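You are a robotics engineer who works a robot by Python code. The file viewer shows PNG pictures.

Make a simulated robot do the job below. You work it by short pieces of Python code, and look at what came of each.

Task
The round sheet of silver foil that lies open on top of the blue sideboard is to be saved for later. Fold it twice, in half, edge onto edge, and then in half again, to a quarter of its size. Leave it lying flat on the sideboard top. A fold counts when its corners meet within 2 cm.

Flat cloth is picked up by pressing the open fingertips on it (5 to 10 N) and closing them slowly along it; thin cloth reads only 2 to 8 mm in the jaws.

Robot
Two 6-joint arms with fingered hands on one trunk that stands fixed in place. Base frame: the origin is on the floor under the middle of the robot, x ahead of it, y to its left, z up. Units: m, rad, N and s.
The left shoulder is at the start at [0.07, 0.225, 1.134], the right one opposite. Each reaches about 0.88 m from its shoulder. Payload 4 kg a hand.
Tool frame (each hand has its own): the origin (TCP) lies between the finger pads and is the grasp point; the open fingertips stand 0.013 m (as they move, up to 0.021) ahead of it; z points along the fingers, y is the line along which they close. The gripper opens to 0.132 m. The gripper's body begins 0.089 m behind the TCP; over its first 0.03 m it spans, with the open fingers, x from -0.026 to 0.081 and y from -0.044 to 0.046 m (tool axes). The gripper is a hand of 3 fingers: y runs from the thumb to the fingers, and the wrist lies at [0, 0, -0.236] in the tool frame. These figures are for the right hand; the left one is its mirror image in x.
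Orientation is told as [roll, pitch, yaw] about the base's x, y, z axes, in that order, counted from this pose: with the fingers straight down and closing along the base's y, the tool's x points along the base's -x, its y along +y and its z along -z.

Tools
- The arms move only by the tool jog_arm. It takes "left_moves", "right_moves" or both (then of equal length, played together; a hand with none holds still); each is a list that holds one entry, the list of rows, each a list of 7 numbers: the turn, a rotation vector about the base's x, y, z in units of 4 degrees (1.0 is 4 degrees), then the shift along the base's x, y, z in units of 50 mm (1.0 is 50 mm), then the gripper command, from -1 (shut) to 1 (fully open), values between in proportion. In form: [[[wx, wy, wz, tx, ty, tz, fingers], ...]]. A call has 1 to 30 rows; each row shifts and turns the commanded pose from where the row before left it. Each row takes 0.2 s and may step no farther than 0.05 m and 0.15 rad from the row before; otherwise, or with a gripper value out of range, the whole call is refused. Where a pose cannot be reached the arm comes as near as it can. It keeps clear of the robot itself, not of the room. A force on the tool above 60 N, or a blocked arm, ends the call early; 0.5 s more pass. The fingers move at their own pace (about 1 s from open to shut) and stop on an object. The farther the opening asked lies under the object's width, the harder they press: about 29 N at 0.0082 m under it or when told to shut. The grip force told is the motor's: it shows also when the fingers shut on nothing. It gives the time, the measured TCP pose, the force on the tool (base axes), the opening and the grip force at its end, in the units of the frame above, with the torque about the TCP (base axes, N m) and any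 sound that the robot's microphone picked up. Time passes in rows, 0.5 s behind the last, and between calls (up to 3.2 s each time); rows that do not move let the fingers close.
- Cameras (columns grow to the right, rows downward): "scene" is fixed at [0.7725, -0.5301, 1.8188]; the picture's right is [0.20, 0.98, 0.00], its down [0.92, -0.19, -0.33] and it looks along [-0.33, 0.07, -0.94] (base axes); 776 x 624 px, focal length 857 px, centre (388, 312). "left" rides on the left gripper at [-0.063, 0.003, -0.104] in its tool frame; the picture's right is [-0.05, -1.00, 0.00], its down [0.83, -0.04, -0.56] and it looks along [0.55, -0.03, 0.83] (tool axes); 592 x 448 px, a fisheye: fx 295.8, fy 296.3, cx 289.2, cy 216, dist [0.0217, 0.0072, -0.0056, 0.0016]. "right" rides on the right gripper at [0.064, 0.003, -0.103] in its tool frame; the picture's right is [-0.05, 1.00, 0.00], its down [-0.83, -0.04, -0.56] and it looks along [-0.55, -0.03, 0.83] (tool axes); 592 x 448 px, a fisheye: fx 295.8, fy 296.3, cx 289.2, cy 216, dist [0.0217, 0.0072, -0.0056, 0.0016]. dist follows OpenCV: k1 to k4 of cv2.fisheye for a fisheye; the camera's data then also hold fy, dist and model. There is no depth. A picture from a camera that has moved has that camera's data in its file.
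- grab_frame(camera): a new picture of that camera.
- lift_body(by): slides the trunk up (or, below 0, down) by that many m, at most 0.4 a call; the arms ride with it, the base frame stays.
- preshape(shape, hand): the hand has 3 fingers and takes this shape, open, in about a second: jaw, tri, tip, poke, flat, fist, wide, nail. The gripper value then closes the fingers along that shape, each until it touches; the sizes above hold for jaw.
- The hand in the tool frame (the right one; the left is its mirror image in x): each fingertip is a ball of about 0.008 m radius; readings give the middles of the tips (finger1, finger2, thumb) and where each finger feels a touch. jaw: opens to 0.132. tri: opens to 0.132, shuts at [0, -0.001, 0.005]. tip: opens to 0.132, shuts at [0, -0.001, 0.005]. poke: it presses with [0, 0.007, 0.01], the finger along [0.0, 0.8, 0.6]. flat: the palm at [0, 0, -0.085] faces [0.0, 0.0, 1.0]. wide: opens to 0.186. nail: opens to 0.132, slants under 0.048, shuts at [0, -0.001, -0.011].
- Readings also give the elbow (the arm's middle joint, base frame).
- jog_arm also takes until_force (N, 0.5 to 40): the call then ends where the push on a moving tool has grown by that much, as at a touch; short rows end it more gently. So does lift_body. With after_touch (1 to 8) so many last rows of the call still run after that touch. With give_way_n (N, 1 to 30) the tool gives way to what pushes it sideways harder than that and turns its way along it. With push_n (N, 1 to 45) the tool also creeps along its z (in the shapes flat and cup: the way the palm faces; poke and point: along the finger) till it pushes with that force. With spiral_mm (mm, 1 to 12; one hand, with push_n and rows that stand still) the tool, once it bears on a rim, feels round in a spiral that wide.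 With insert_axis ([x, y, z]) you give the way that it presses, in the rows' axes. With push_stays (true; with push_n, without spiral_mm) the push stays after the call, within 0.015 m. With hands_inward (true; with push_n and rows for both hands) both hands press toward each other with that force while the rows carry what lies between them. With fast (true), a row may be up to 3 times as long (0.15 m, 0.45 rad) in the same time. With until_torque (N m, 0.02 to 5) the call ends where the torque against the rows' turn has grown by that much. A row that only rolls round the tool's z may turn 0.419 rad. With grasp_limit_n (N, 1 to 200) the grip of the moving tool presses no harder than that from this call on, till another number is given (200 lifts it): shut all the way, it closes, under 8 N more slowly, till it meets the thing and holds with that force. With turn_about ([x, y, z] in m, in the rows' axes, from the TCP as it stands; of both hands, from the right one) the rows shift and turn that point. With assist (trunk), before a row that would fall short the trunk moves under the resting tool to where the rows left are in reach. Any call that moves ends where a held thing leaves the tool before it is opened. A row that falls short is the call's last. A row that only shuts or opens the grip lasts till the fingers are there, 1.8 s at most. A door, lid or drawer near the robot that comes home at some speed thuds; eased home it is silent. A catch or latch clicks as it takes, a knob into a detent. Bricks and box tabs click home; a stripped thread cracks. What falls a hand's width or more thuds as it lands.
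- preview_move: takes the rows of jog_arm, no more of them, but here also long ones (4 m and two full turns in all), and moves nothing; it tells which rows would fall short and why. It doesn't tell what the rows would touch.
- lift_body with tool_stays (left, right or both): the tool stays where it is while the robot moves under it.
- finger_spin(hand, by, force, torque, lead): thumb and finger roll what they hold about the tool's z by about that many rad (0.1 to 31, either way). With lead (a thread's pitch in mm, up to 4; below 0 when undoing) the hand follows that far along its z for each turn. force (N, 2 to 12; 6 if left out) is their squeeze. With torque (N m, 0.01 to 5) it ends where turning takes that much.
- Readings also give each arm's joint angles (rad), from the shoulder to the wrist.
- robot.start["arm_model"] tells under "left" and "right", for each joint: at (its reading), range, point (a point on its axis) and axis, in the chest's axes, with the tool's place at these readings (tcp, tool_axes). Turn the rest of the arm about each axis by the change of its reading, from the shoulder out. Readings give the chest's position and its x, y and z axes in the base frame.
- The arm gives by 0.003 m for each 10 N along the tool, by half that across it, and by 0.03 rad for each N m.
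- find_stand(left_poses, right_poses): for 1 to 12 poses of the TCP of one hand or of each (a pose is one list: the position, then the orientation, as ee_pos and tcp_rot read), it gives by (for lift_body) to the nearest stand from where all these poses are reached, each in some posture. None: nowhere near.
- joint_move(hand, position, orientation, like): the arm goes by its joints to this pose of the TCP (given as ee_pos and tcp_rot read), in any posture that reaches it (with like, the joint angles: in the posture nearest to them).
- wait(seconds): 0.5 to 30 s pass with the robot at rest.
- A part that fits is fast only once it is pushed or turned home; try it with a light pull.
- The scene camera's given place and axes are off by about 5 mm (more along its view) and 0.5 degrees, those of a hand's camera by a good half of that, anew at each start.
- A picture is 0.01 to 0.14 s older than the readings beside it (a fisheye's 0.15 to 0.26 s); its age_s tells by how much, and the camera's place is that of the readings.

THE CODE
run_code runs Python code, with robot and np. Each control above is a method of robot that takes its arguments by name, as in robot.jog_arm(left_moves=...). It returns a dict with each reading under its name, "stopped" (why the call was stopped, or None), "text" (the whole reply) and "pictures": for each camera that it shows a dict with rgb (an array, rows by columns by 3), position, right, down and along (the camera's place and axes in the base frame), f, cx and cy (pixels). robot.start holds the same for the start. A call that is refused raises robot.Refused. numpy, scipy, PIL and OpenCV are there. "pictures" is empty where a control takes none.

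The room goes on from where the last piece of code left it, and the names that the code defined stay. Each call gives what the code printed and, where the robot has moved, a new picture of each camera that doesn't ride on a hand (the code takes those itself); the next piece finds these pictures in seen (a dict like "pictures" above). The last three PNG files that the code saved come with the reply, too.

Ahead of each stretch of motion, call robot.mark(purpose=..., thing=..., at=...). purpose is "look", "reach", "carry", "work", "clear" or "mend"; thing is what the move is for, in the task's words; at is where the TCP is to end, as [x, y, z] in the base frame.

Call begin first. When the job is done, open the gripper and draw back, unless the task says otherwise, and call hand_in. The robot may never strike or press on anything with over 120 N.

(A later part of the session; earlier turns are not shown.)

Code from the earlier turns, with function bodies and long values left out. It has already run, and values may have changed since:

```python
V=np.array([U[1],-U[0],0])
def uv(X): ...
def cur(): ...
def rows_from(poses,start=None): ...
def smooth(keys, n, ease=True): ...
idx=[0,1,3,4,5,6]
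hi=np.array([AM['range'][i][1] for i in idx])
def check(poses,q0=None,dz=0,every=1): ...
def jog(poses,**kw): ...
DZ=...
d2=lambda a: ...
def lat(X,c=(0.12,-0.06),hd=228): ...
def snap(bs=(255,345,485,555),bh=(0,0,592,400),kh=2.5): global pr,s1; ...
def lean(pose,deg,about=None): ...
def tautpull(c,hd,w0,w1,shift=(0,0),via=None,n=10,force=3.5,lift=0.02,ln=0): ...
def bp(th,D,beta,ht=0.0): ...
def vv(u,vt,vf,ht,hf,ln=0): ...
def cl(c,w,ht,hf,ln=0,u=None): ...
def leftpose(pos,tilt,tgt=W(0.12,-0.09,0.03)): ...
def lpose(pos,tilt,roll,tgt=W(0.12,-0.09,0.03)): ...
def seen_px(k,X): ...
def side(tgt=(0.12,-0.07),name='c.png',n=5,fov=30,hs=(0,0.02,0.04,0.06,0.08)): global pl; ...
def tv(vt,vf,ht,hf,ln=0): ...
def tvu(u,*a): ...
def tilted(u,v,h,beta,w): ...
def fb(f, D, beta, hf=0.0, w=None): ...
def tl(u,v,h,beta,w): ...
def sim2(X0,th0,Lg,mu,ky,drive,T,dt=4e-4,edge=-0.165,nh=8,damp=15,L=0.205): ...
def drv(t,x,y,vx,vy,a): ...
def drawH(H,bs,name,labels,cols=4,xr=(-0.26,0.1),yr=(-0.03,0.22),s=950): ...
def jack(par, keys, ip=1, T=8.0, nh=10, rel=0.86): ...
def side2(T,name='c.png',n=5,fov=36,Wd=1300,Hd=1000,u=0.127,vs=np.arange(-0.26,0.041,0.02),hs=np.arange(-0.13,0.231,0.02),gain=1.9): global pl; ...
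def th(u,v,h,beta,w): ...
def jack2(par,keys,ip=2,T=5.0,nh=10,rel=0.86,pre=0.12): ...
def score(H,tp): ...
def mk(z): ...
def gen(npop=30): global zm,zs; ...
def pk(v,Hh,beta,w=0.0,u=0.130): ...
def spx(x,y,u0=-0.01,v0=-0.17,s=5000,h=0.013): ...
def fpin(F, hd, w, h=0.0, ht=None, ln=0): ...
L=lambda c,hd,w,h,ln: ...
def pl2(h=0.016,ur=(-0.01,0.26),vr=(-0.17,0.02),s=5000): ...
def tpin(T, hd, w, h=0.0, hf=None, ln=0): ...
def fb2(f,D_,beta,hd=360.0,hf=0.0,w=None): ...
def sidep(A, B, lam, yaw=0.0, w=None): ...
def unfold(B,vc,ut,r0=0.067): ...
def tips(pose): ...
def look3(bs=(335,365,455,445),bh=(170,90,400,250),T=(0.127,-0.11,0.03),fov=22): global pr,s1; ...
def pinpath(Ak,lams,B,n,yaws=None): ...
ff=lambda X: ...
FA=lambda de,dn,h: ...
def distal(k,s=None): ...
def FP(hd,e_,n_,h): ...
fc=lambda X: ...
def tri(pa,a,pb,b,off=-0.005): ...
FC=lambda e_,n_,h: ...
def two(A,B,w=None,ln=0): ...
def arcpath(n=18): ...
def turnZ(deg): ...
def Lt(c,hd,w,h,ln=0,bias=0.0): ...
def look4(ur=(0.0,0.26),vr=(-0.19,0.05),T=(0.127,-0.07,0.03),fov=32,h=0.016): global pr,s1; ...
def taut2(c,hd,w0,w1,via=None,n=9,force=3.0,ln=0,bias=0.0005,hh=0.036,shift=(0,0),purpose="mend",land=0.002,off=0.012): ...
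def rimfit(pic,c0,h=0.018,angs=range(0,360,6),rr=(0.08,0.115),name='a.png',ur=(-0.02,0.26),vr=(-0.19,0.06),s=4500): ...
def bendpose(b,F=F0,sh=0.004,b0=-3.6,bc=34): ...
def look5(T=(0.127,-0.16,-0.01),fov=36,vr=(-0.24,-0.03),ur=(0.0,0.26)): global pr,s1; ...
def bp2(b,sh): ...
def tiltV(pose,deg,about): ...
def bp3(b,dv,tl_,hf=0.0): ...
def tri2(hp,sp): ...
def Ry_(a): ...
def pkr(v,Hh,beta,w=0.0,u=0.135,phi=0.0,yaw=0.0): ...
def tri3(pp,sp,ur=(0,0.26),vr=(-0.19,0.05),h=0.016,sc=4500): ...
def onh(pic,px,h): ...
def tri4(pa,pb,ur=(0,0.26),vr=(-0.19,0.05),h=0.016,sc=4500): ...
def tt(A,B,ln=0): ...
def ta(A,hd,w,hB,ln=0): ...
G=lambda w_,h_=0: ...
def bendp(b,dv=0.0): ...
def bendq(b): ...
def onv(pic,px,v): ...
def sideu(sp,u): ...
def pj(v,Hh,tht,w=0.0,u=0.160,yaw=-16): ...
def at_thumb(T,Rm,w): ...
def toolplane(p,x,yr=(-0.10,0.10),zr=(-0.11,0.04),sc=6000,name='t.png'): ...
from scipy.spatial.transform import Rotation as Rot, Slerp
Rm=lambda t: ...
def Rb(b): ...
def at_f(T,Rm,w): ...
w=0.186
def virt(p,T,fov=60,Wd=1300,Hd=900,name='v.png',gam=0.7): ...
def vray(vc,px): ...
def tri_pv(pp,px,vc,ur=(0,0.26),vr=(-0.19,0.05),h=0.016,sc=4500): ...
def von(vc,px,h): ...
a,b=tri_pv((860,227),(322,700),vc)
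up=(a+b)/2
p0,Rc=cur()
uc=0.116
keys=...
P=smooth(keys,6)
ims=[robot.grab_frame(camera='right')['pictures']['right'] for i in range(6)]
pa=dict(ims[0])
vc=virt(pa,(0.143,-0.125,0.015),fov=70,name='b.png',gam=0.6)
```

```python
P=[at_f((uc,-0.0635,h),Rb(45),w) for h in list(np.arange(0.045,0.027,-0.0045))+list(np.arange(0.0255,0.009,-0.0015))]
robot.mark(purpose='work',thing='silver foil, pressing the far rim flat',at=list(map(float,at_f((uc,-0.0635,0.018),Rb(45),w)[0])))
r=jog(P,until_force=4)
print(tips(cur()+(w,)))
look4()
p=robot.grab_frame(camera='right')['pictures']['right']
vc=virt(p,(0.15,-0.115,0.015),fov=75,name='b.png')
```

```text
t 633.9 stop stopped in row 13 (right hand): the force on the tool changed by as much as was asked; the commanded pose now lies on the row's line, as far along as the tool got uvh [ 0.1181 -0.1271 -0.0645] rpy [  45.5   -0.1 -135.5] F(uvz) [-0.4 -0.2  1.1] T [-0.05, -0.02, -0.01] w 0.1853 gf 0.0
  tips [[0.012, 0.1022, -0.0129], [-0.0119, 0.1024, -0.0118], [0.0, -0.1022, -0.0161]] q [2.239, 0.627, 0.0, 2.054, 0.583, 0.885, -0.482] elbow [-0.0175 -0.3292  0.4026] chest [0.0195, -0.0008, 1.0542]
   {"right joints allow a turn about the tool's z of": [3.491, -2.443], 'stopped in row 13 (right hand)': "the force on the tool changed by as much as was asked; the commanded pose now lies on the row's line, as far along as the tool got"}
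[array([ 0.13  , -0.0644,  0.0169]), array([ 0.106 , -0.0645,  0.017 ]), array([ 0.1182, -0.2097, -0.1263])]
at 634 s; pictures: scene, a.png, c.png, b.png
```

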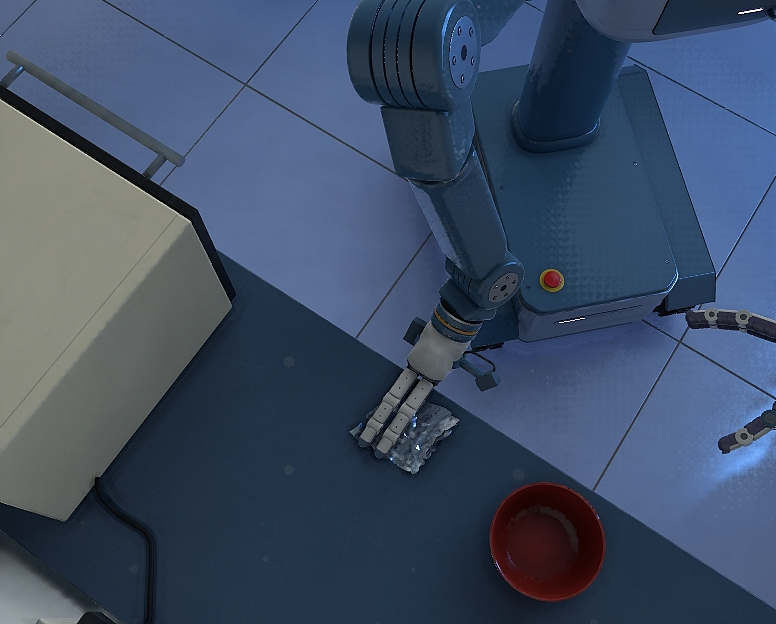

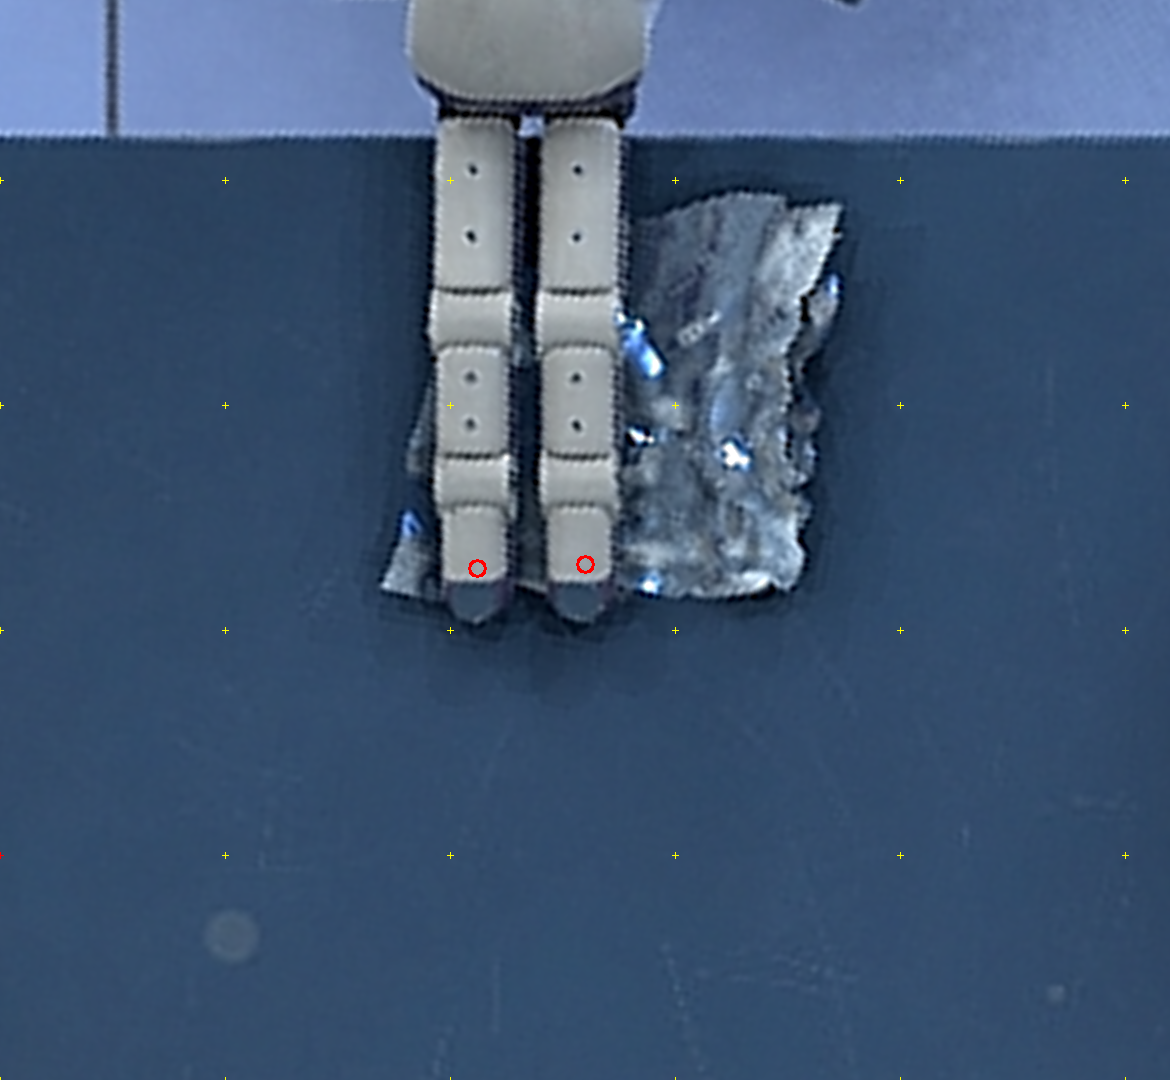

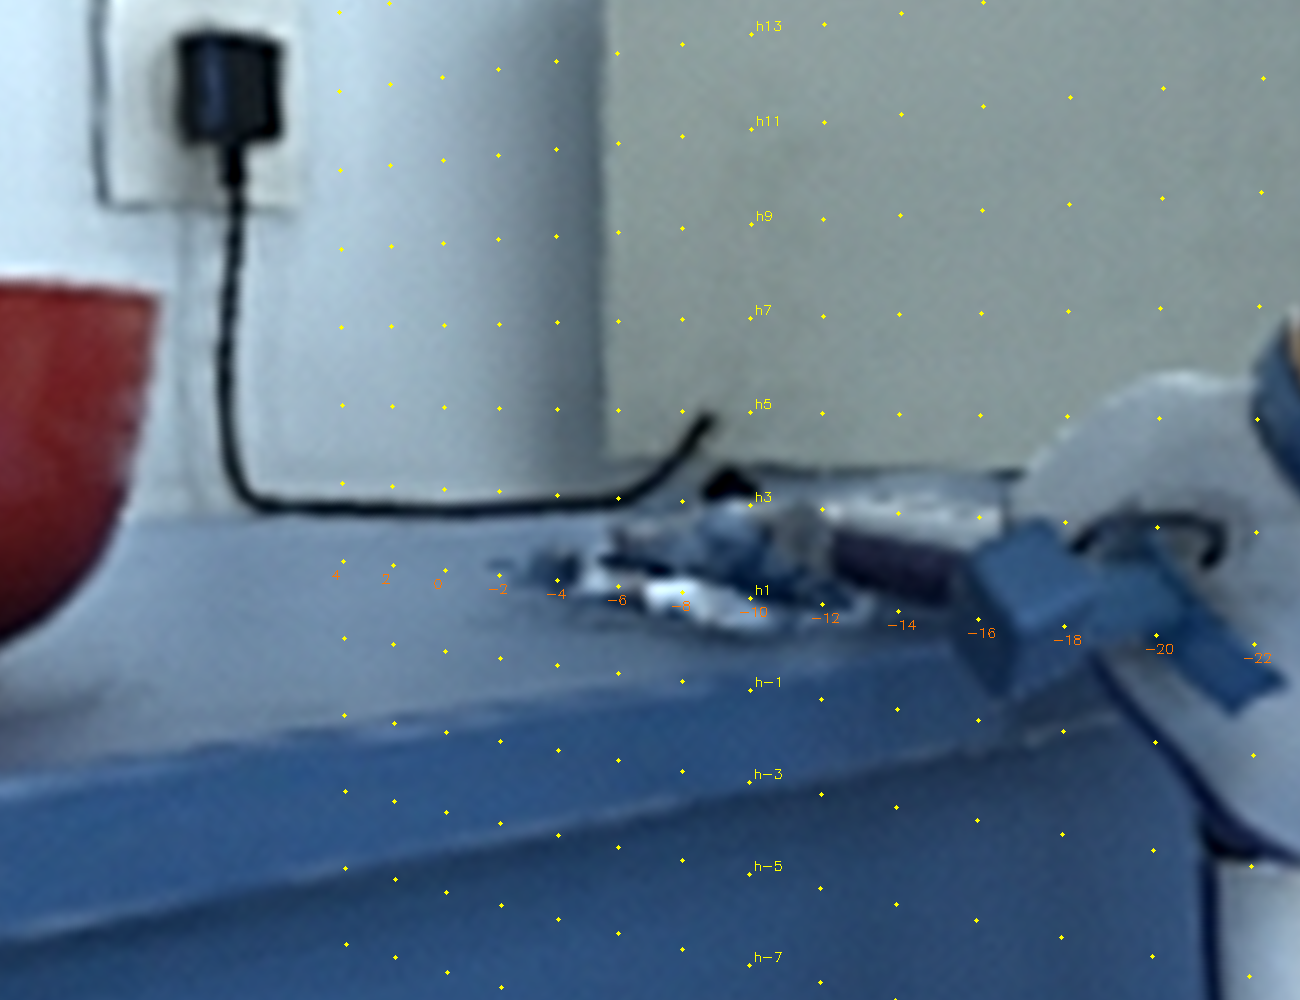

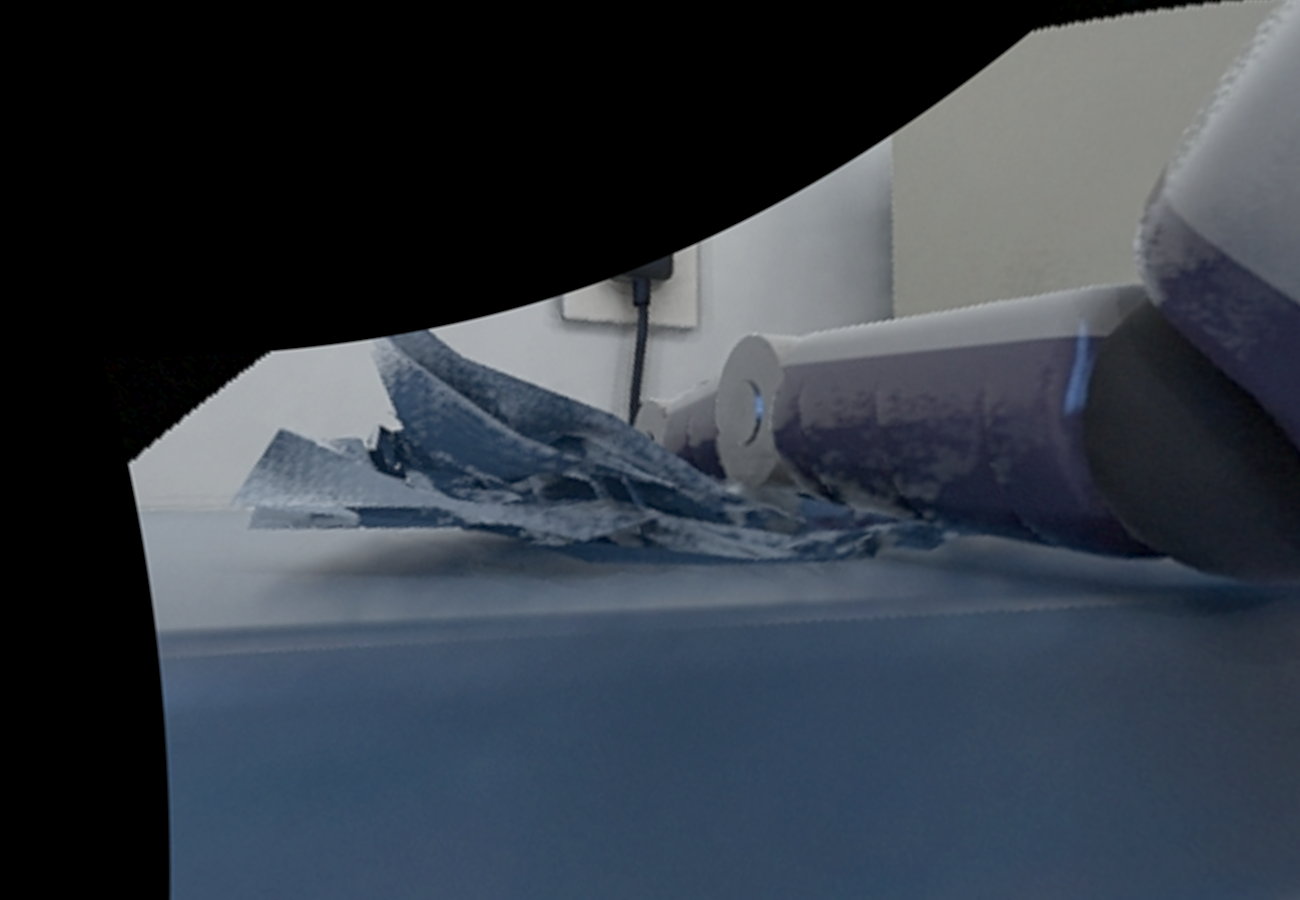

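```python
p0,Rc=cur()
keys=[(p0,Rc,w),
 at_f((0.119,-0.065,0.042),Rb(45.5),w),
 at_f((0.126,-0.070,0.064),Rb(46),w),
 at_f((0.140,-0.076,0.078),Rb(46),w)]
P=smooth(keys,7)
robot.mark(purpose='clear',thing='silver foil',at=list(map(float,P[-1][0])))
r=jog(P)
look4()
ims=[robot.grab_frame(camera='right')['pictures']['right'] for i in range(6)]
pa=dict(ims[0]);pa['rgb']=np.mean([i['rgb'] for i in ims],0).astype(np.uint8)
vc=virt(pa,(0.145,-0.115,0.018),fov=62,name='b.png',gam=0.6)
side2((0.15,-0.10,0.02),fov=20,u=0.14)
```

```text
t 635.8 stop None uvh [ 0.1392 -0.1379 -0.0033] rpy [  45.3    0.1 -135.5] F(uvz) [-0.8  0.2 -0.5] T [0.01, -0.04, 0.01] w 0.1857 gf 0.0
  tips [[0.0115, 0.1014, -0.0116], [-0.0118, 0.1027, -0.0128], [0.0, -0.1022, -0.0161]] q [2.426, 0.564, 0.0, 2.135, 0.766, 0.862, -0.6] elbow [-0.0243 -0.3613  0.4482] chest [0.0198, -0.0008, 1.0542]
   {"right joints allow a turn about the tool's z of": [3.491, -2.269]}
at 636 s; pictures: scene, a.png, b.png, c.png
```

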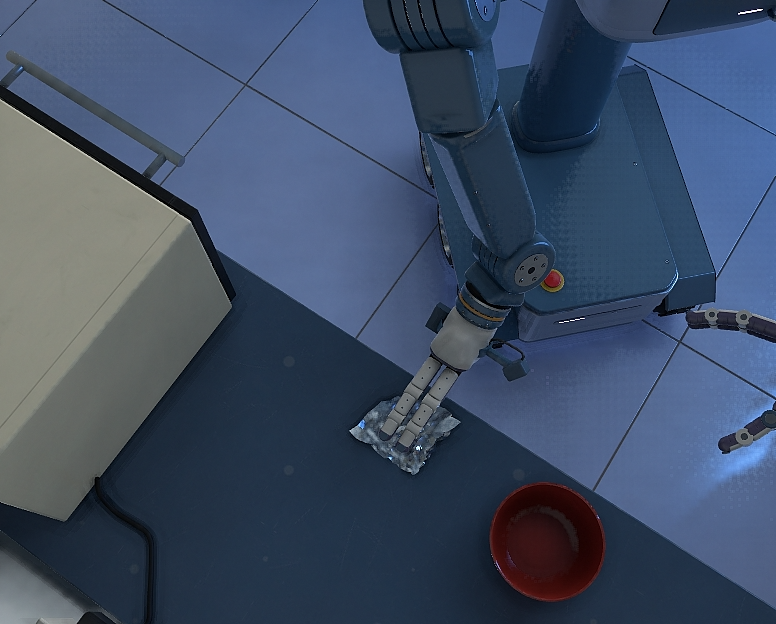

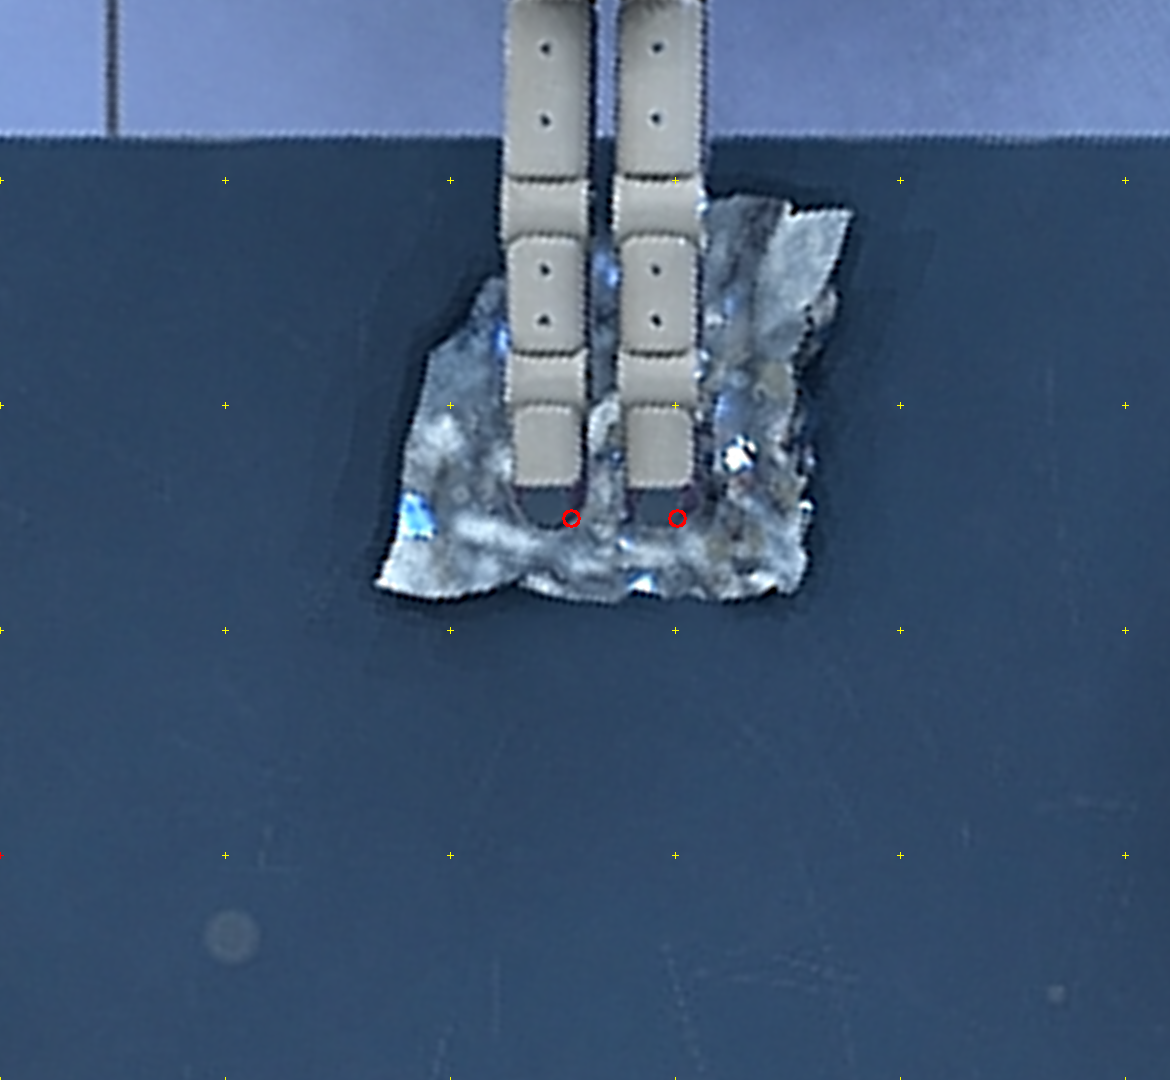

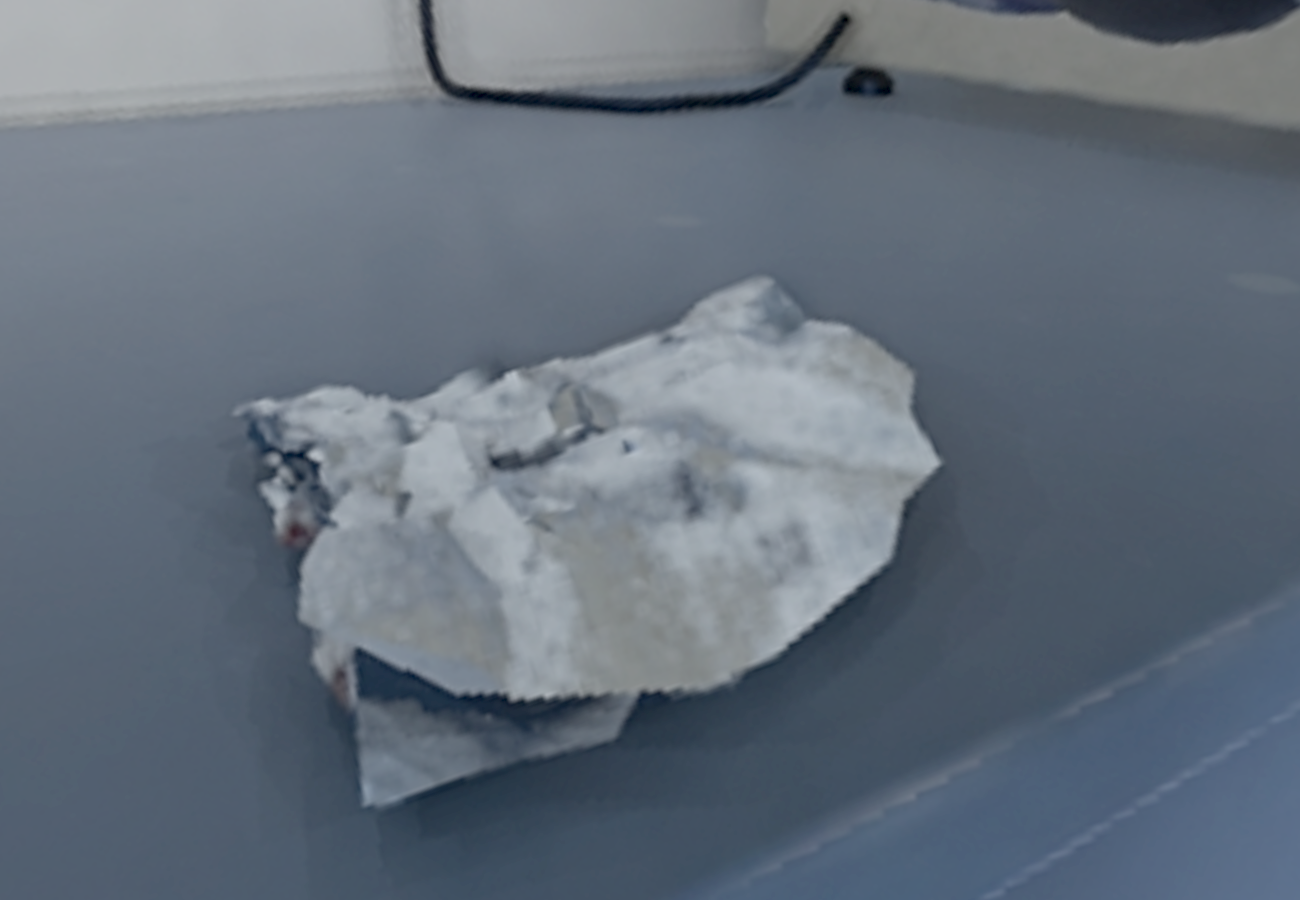

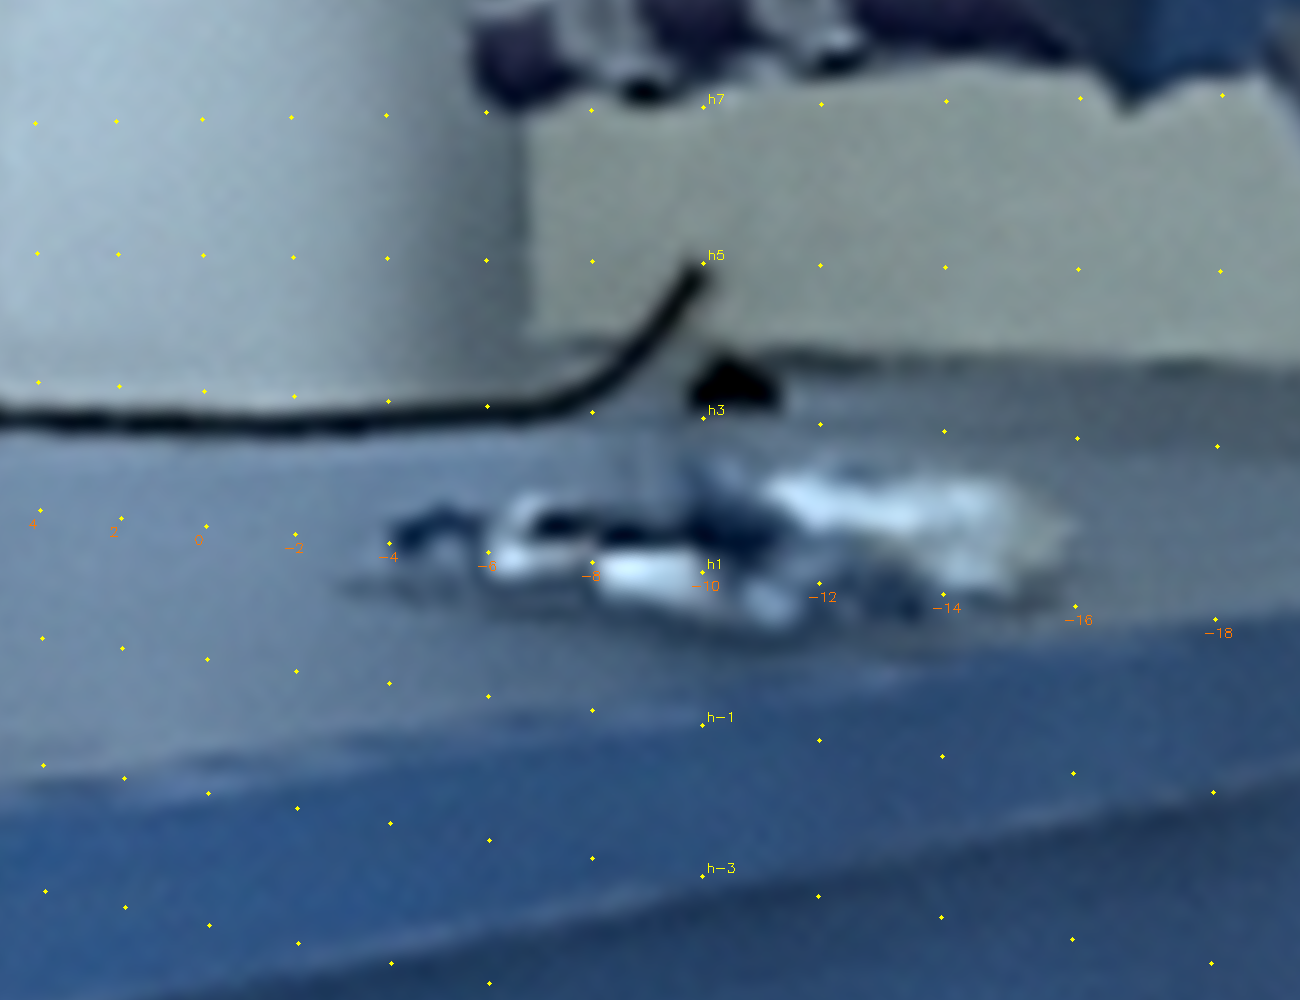

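```python
a,b=tri_pv((852,211),(302,620),vc);up=(a+b)/2;print('upper',a,b)
for h in (0.008,0.010,0.012,0.015):
    lo=von(vc,(365,805),h);print('lower',lo,np.linalg.norm(lo-up))
print('centre',tri_pv((795,593),(235,410),vc))
print('crease end',tri_pv((378,585),(765,277),vc))
print('rim a',tri_pv((430,352),(912,372),vc))
print('rim b',tri_pv((490,280),(940,462),vc))
print('rim front',tri_pv((740,196),(640,692),vc),tri_pv((790,203),(510,698),vc))
```

```text
upper [ 0.1899 -0.1406  0.0268] [ 0.1907 -0.1405  0.0268]
lower [ 0.1884 -0.1408  0.008 ] 0.018897420458888037
lower [ 0.1889 -0.1429  0.01  ] 0.01702123673532567
lower [ 0.1893 -0.145   0.012 ] 0.015486849259936635
lower [ 0.1901 -0.1482  0.015 ] 0.014064227671649797
centre (array([ 0.1763, -0.0591,  0.0101]), array([ 0.1792, -0.0587,  0.0099]))
crease end (array([ 0.0838, -0.0602,  0.0146]), array([ 0.0853, -0.0591,  0.0142]))
rim a (array([ 0.0956, -0.1117,  0.0165]), array([ 0.0983, -0.1093,  0.0156]))
rim b (array([ 0.1085, -0.1285,  0.0128]), array([ 0.1102, -0.1269,  0.0122]))
rim front (array([ 0.1643, -0.147 ,  0.0138]), array([ 0.1657, -0.1463,  0.0135])) (array([ 0.1756, -0.1448,  0.0165]), array([ 0.1767, -0.1444,  0.0163]))
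at 636 s; pictures: none, as the robot has not moved
```

```python
p0,Rc=cur()
Rr=Rot.from_rotvec(np.array(V)*np.radians(-4)).as_matrix()@Rb(48.5)
sl=Slerp([0,1],Rot.from_matrix([Rc,Rr]))
keys=[(p0,Rc,w),
 at_f((0.160,-0.104,0.064),Rm(0.6),w),
 at_f((0.172,-0.121,0.044),Rr,w)]
P=smooth(keys,7)
hs=list(np.arange(0.040,0.027,-0.004))+list(np.arange(0.0255,0.011,-0.0015))
P+=[at_f((np.interp(h,[0.02,0.035],[0.1755,0.1725]),-0.122,h),Rr,w) for h in hs]
print(tips(P[-6]));check(P,dz=DZ,every=6)
print(robot.preview_move(right_moves=[rows_from(P)])['text'])
robot.mark(purpose='work',thing='silver foil, pressing the corners together',at=list(map(float,at_f((0.1755,-0.122,0.019),Rr,w)[0])))
r=jog(P,until_force=3.5)
print(tips(cur()+(w,)))
look4()
p=robot.grab_frame(camera='right')['pictures']['right']
vc=virt(p,(0.165,-0.13,0.015),fov=50,name='b.png')
```

```text
[array([ 0.1875, -0.122 ,  0.0186]), array([ 0.1635, -0.122 ,  0.0203]), array([ 0.165 , -0.2596, -0.1308])]
Traceback (most recent call last):
  File "code313", line 10, in <module>
    print(tips(P[-6]));check(P,dz=DZ,every=6)
                       ~~~~~^^^^^^^^^^^^^^^^^
  File "code7", line 17, in check
    q,ep,er=ik(p,Rm,q,dz);_,_,pts=fkt(q,dz)
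            ~~^^^^^^^^^^^
  File "code7", line 11, in ik
    r=least_squares(f,np.clip(np.array(q0)[idx],lo+1e-4,hi-1e-4),bounds=(lo,hi));q=np.zeros(7);q[idx]=r.x
                      ~~~~~~~^^^^^^^^^^^^^^^^^^^^^^^^^^^^^^^^^^^
ValueError: operands could not be broadcast together with shapes (6,) (3,) (6,)
at 636 s; pictures: none, as the robot has not moved
```

```python
am=robot.start['arm_model']['right']
print(type(am), am if len(str(am))<1500 else str(am)[:1500])
print(hi,idx)
```

```text
<class 'dict'> {'at': [2.9997, 1.24425, 0.0, 1.88251, 1.83958, 1.37514, 1.86942], 'range': [[-1.15192, 2.96706], [-0.40143, 2.56563], [0.0, 0.0], [0.03491, 2.51327], [-2.86234, 2.86234], [-2.00713, 2.00713], [-3.00197, 3.00197]], 'point': [[0.0483, -0.155, 0.0014], [0.0483, -0.225, 0.0014], [0.0521, -0.3166, 0.0322], [0.0908, -0.5305, 0.1004], [0.1957, -0.528, 0.0866], [0.3971, -0.4653, 0.0404], [0.3961, -0.466, -0.0146]], 'axis': [[0.0, -1.0, 0.0], [0.9925, 0.0, -0.1225], [0.0, 0.0, 0.0], [0.116, 0.3209, 0.94], [0.9326, 0.2904, -0.2142], [-0.2987, 0.9543, -0.0063], [-0.0174, -0.0121, -0.9998]], 'slides': [False, False, False, False, False, False, False], 'tcp': [0.3929, -0.4682, -0.1959], 'tool_axes': [[-0.9998, -0.0045, 0.0174], [-0.0047, 0.9999, -0.012], [-0.0174, -0.0121, -0.9998]]}
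[2.96706 2.56563 2.51327 2.86234 2.00713 3.00197] [0, 1, 3, 4, 5, 6]
at 636 s; pictures: none, as the robot has not moved
```

```python
lo=np.array(am['range'])[idx,0]
check(P,dz=DZ,every=6)
t=robot.preview_move(right_moves=[rows_from(P)])['text'];print(t)
assert 'every row is in reach' in t
robot.mark(purpose='work',thing='silver foil, pressing the corners together',at=list(map(float,at_f((0.1755,-0.122,0.019),Rr,w)[0])))
r=jog(P,until_force=3.5)
print(tips(cur()+(w,)))
look4()
p=robot.grab_frame(camera='right')['pictures']['right']
vc=virt(p,(0.165,-0.13,0.015),fov=50,name='b.png')
```

```text
0 [ 0.1426 -0.143  -0.0052] [ 2.41  0.51  2.14  0.77  0.86 -0.56] err 0.0 0.0 elb [ 0.01 -0.34  0.45] wr [ 0.14 -0.31  0.16] oven 0.272
6 [ 0.1661 -0.1793 -0.0404] [ 2.23  0.18  2.14  0.81  0.88 -0.25] err 0.0 0.0 elb [ 0.12 -0.38  0.43] wr [ 0.18 -0.36  0.12] oven 0.322
12 [ 0.1688 -0.1803 -0.0604] [ 2.17  0.16  2.11  0.79  0.88 -0.21] err 0.0 0.0 elb [ 0.13 -0.37  0.41] wr [ 0.18 -0.36  0.1 ] oven 0.325
18 [ 0.1696 -0.1803 -0.0695] [ 2.14  0.15  2.09  0.78  0.89 -0.19] err 0.0 0.0 elb [ 0.14 -0.37  0.4 ] wr [ 0.18 -0.36  0.09] oven 0.326
20 [ 0.1696 -0.1803 -0.0725] [ 2.13  0.15  2.08  0.78  0.89 -0.18] err 0.0 0.0 elb [ 0.14 -0.37  0.4 ] wr [ 0.18 -0.36  0.08] oven 0.326
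every row is in reach
right fingertips at the last pose, as now bent (base frame): [[0.588, -0.418, 0.801], [0.571, -0.435, 0.804], [0.475, -0.336, 0.652]]
t 641.8 stop stopped in row 21 (right hand): the force on the tool changed by as much as was asked; the commanded pose now lies on the row's line, as far along as the tool got uvh [ 0.1684 -0.179  -0.0679] rpy [  48.9   -3.8 -135.1] F(uvz) [1.2 0.2 3.7] T [-0.15, -0.06, 0.04] w 0.1857 gf 0.0
  tips [[0.012, 0.103, -0.0134], [-0.0121, 0.1026, -0.0127], [0.0, -0.1022, -0.0161]] q [2.138, 0.161, 0.0, 2.098, 0.768, 0.901, -0.182] elbow [ 0.1205 -0.3835  0.4095] chest [0.0195, -0.0006, 1.0542]
   {'right_touch': [[0.012, 0.0972, -0.0078], None, None], "right joints allow a turn about the tool's z of": [3.142, -2.618], 'stopped in row 21 (right hand)': "the force on the tool changed by as much as was asked; the commanded pose now lies on the row's line, as far along as the tool got"}
[array([ 0.1862, -0.1214,  0.0161]), array([ 0.1623, -0.1213,  0.0177]), array([ 0.1636, -0.2579, -0.1343])]
at 642 s; pictures: scene, a.png, c.png, b.png
```

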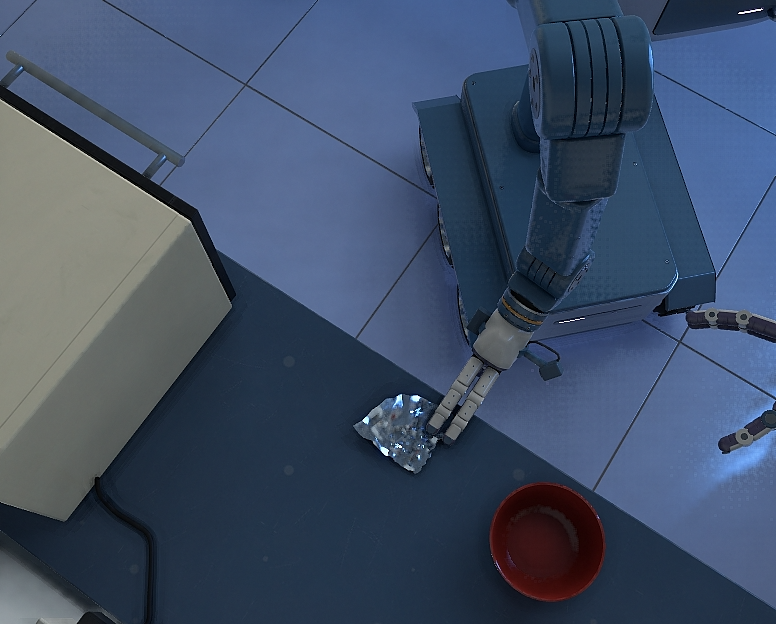

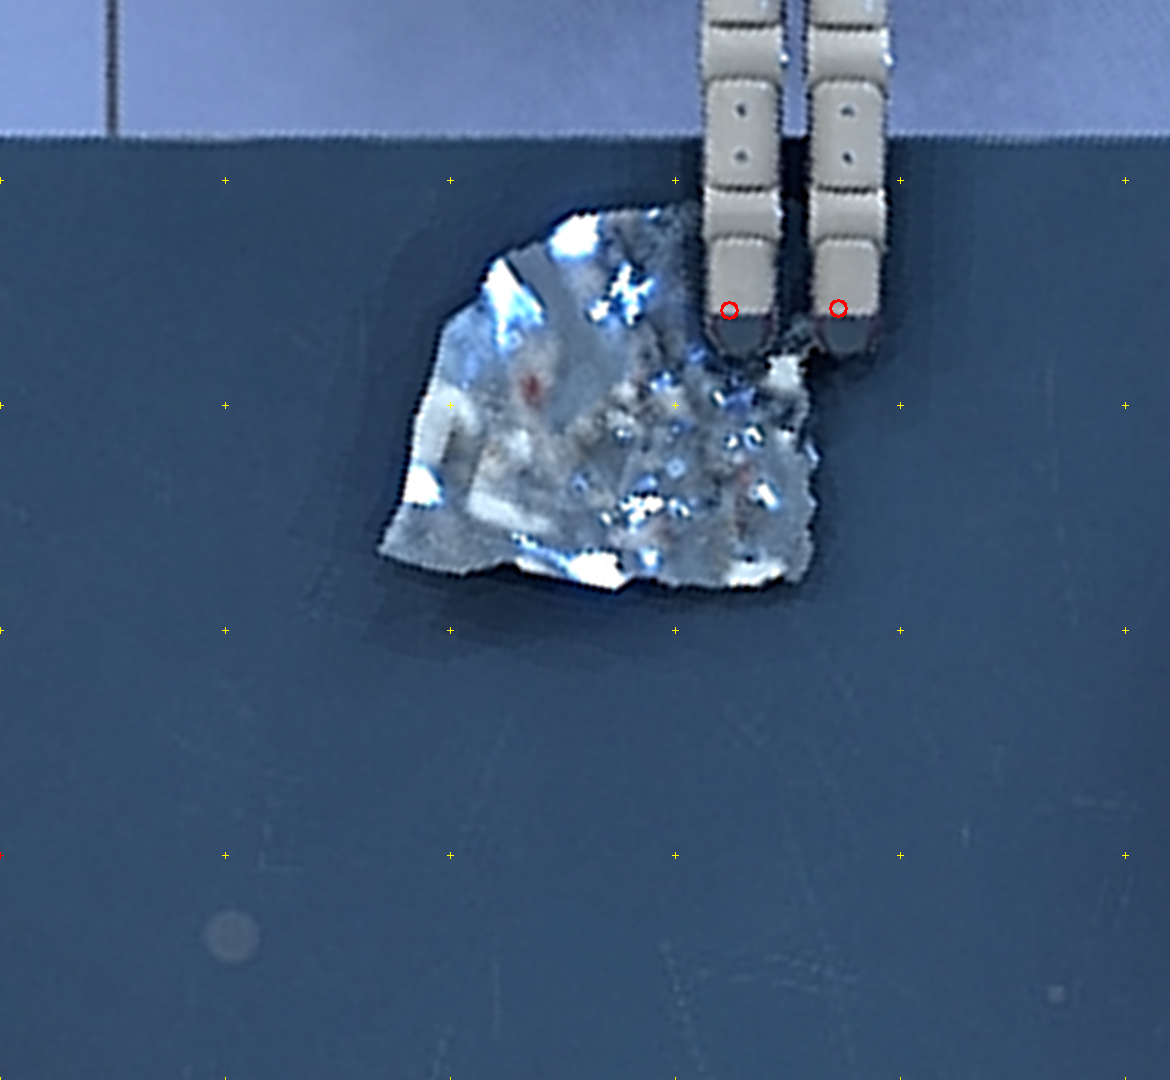

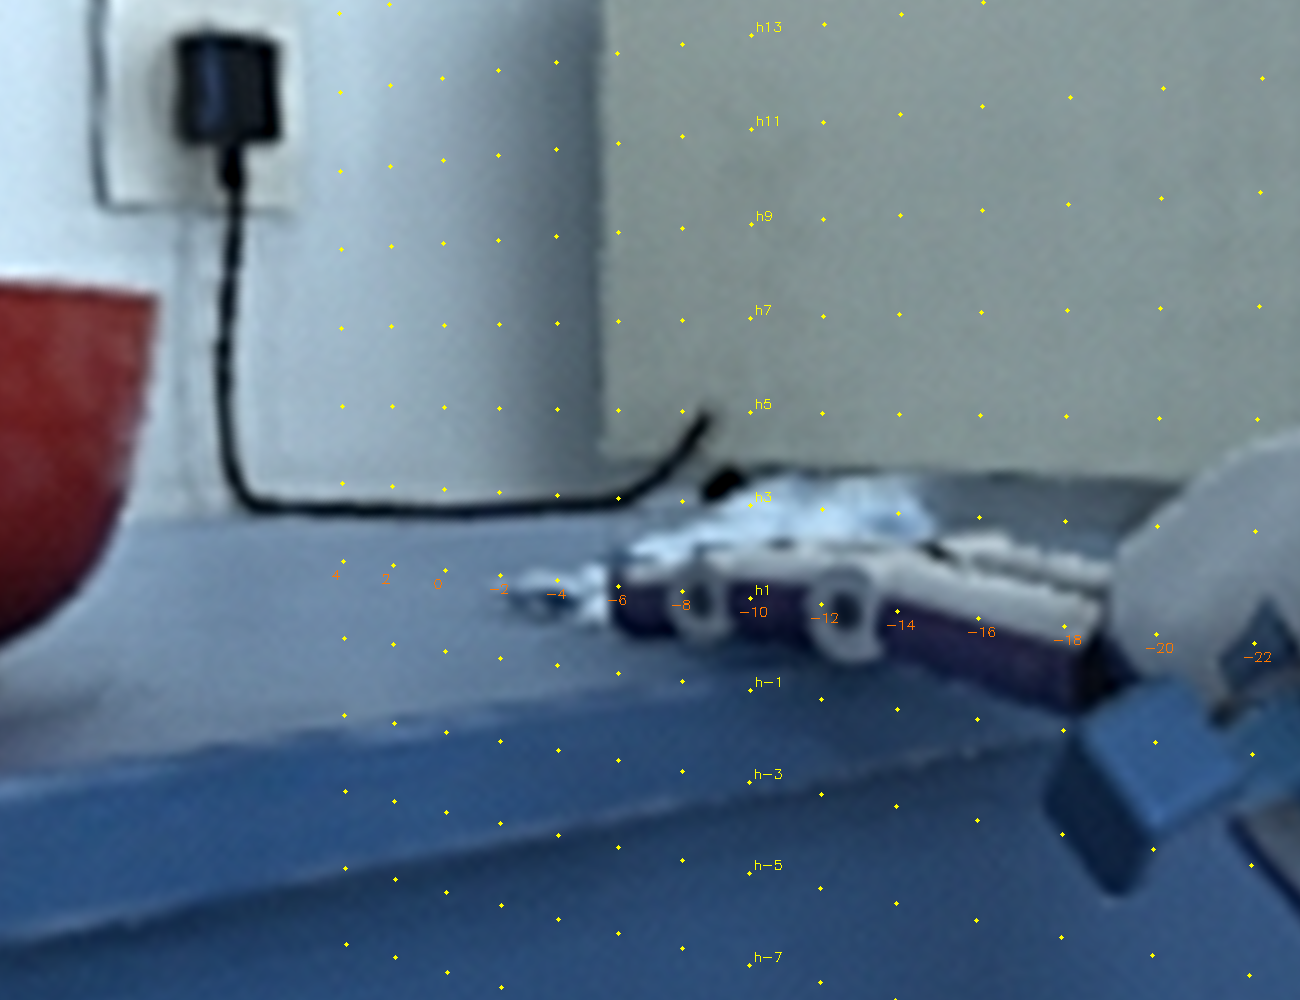

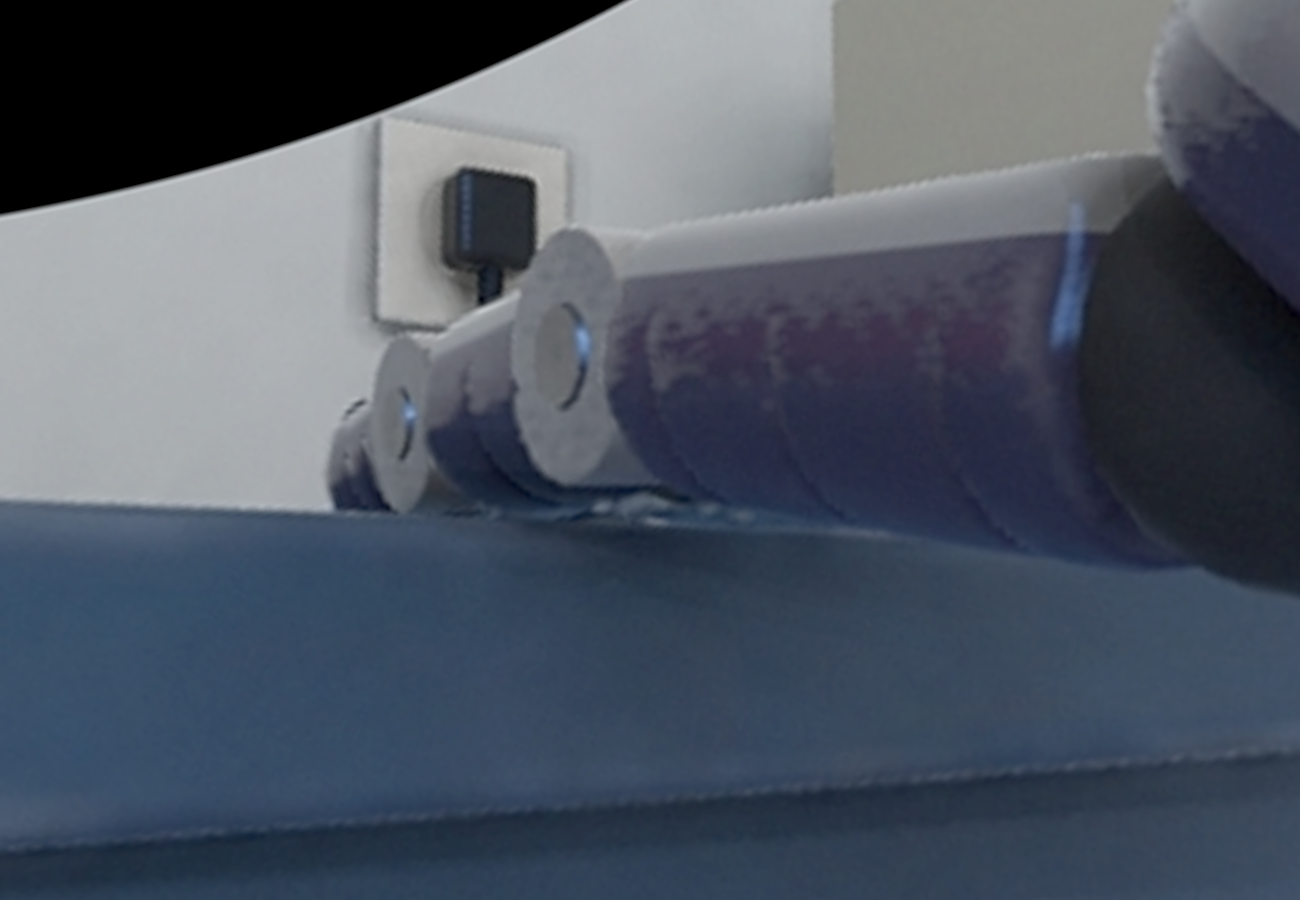

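```python
p0,Rc=cur()
sl=Slerp([0,1],Rot.from_matrix([Rc,Rb(47)]))
keys=[(p0,Rc,w),
 at_f((0.174,-0.123,0.038),Rm(0.2),w),
 at_f((0.170,-0.135,0.062),Rm(0.6),w),
 at_f((0.162,-0.162,0.082),Rm(1),w)]
P=smooth(keys,8)
check(P,dz=DZ,every=7)
robot.mark(purpose='clear',thing='silver foil',at=list(map(float,P[-1][0])))
r=jog(P)
look4()
ims=[robot.grab_frame(camera='right')['pictures']['right'] for i in range(6)]
pa=dict(ims[0]);pa['rgb']=np.mean([i['rgb'] for i in ims],0).astype(np.uint8)
vc=virt(pa,(0.142,-0.11,0.016),fov=40,name='b.png',gam=0.6)
side2((0.15,-0.10,0.02),fov=20,u=0.14)
```

```text
0 [ 0.1686 -0.1794 -0.0608] [ 2.16  0.17  2.11  0.77  0.89 -0.2 ] err 0.0 0.0 elb [ 0.13 -0.37  0.41] wr [ 0.18 -0.36  0.09] oven 0.324
7 [ 0.162  -0.2225 -0.0011] [ 2.4   0.12  2.34  0.79  0.85 -0.13] err 0.0 0.0 elb [ 0.11 -0.41  0.47] wr [ 0.16 -0.4   0.16] oven 0.333
t 644.3 stop None uvh [ 0.1633 -0.2241 -0.0014] rpy [  46.8   -0.6 -135.4] F(uvz) [-0.5 -0.6 -0.6] T [-0.01, -0.01, 0.01] w 0.1851 gf 0.2
  tips [[0.0129, 0.1018, -0.0118], [-0.0118, 0.0997, -0.0125], [0.0, -0.1022, -0.0161]] q [2.405, 0.108, 0.0, 2.335, 0.808, 0.836, -0.136] elbow [ 0.0972 -0.4311  0.4808] chest [0.0198, -0.0009, 1.0542]
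   {"right joints allow a turn about the tool's z of": [3.142, -2.793]}
at 644 s; pictures: scene, a.png, b.png, c.png
```

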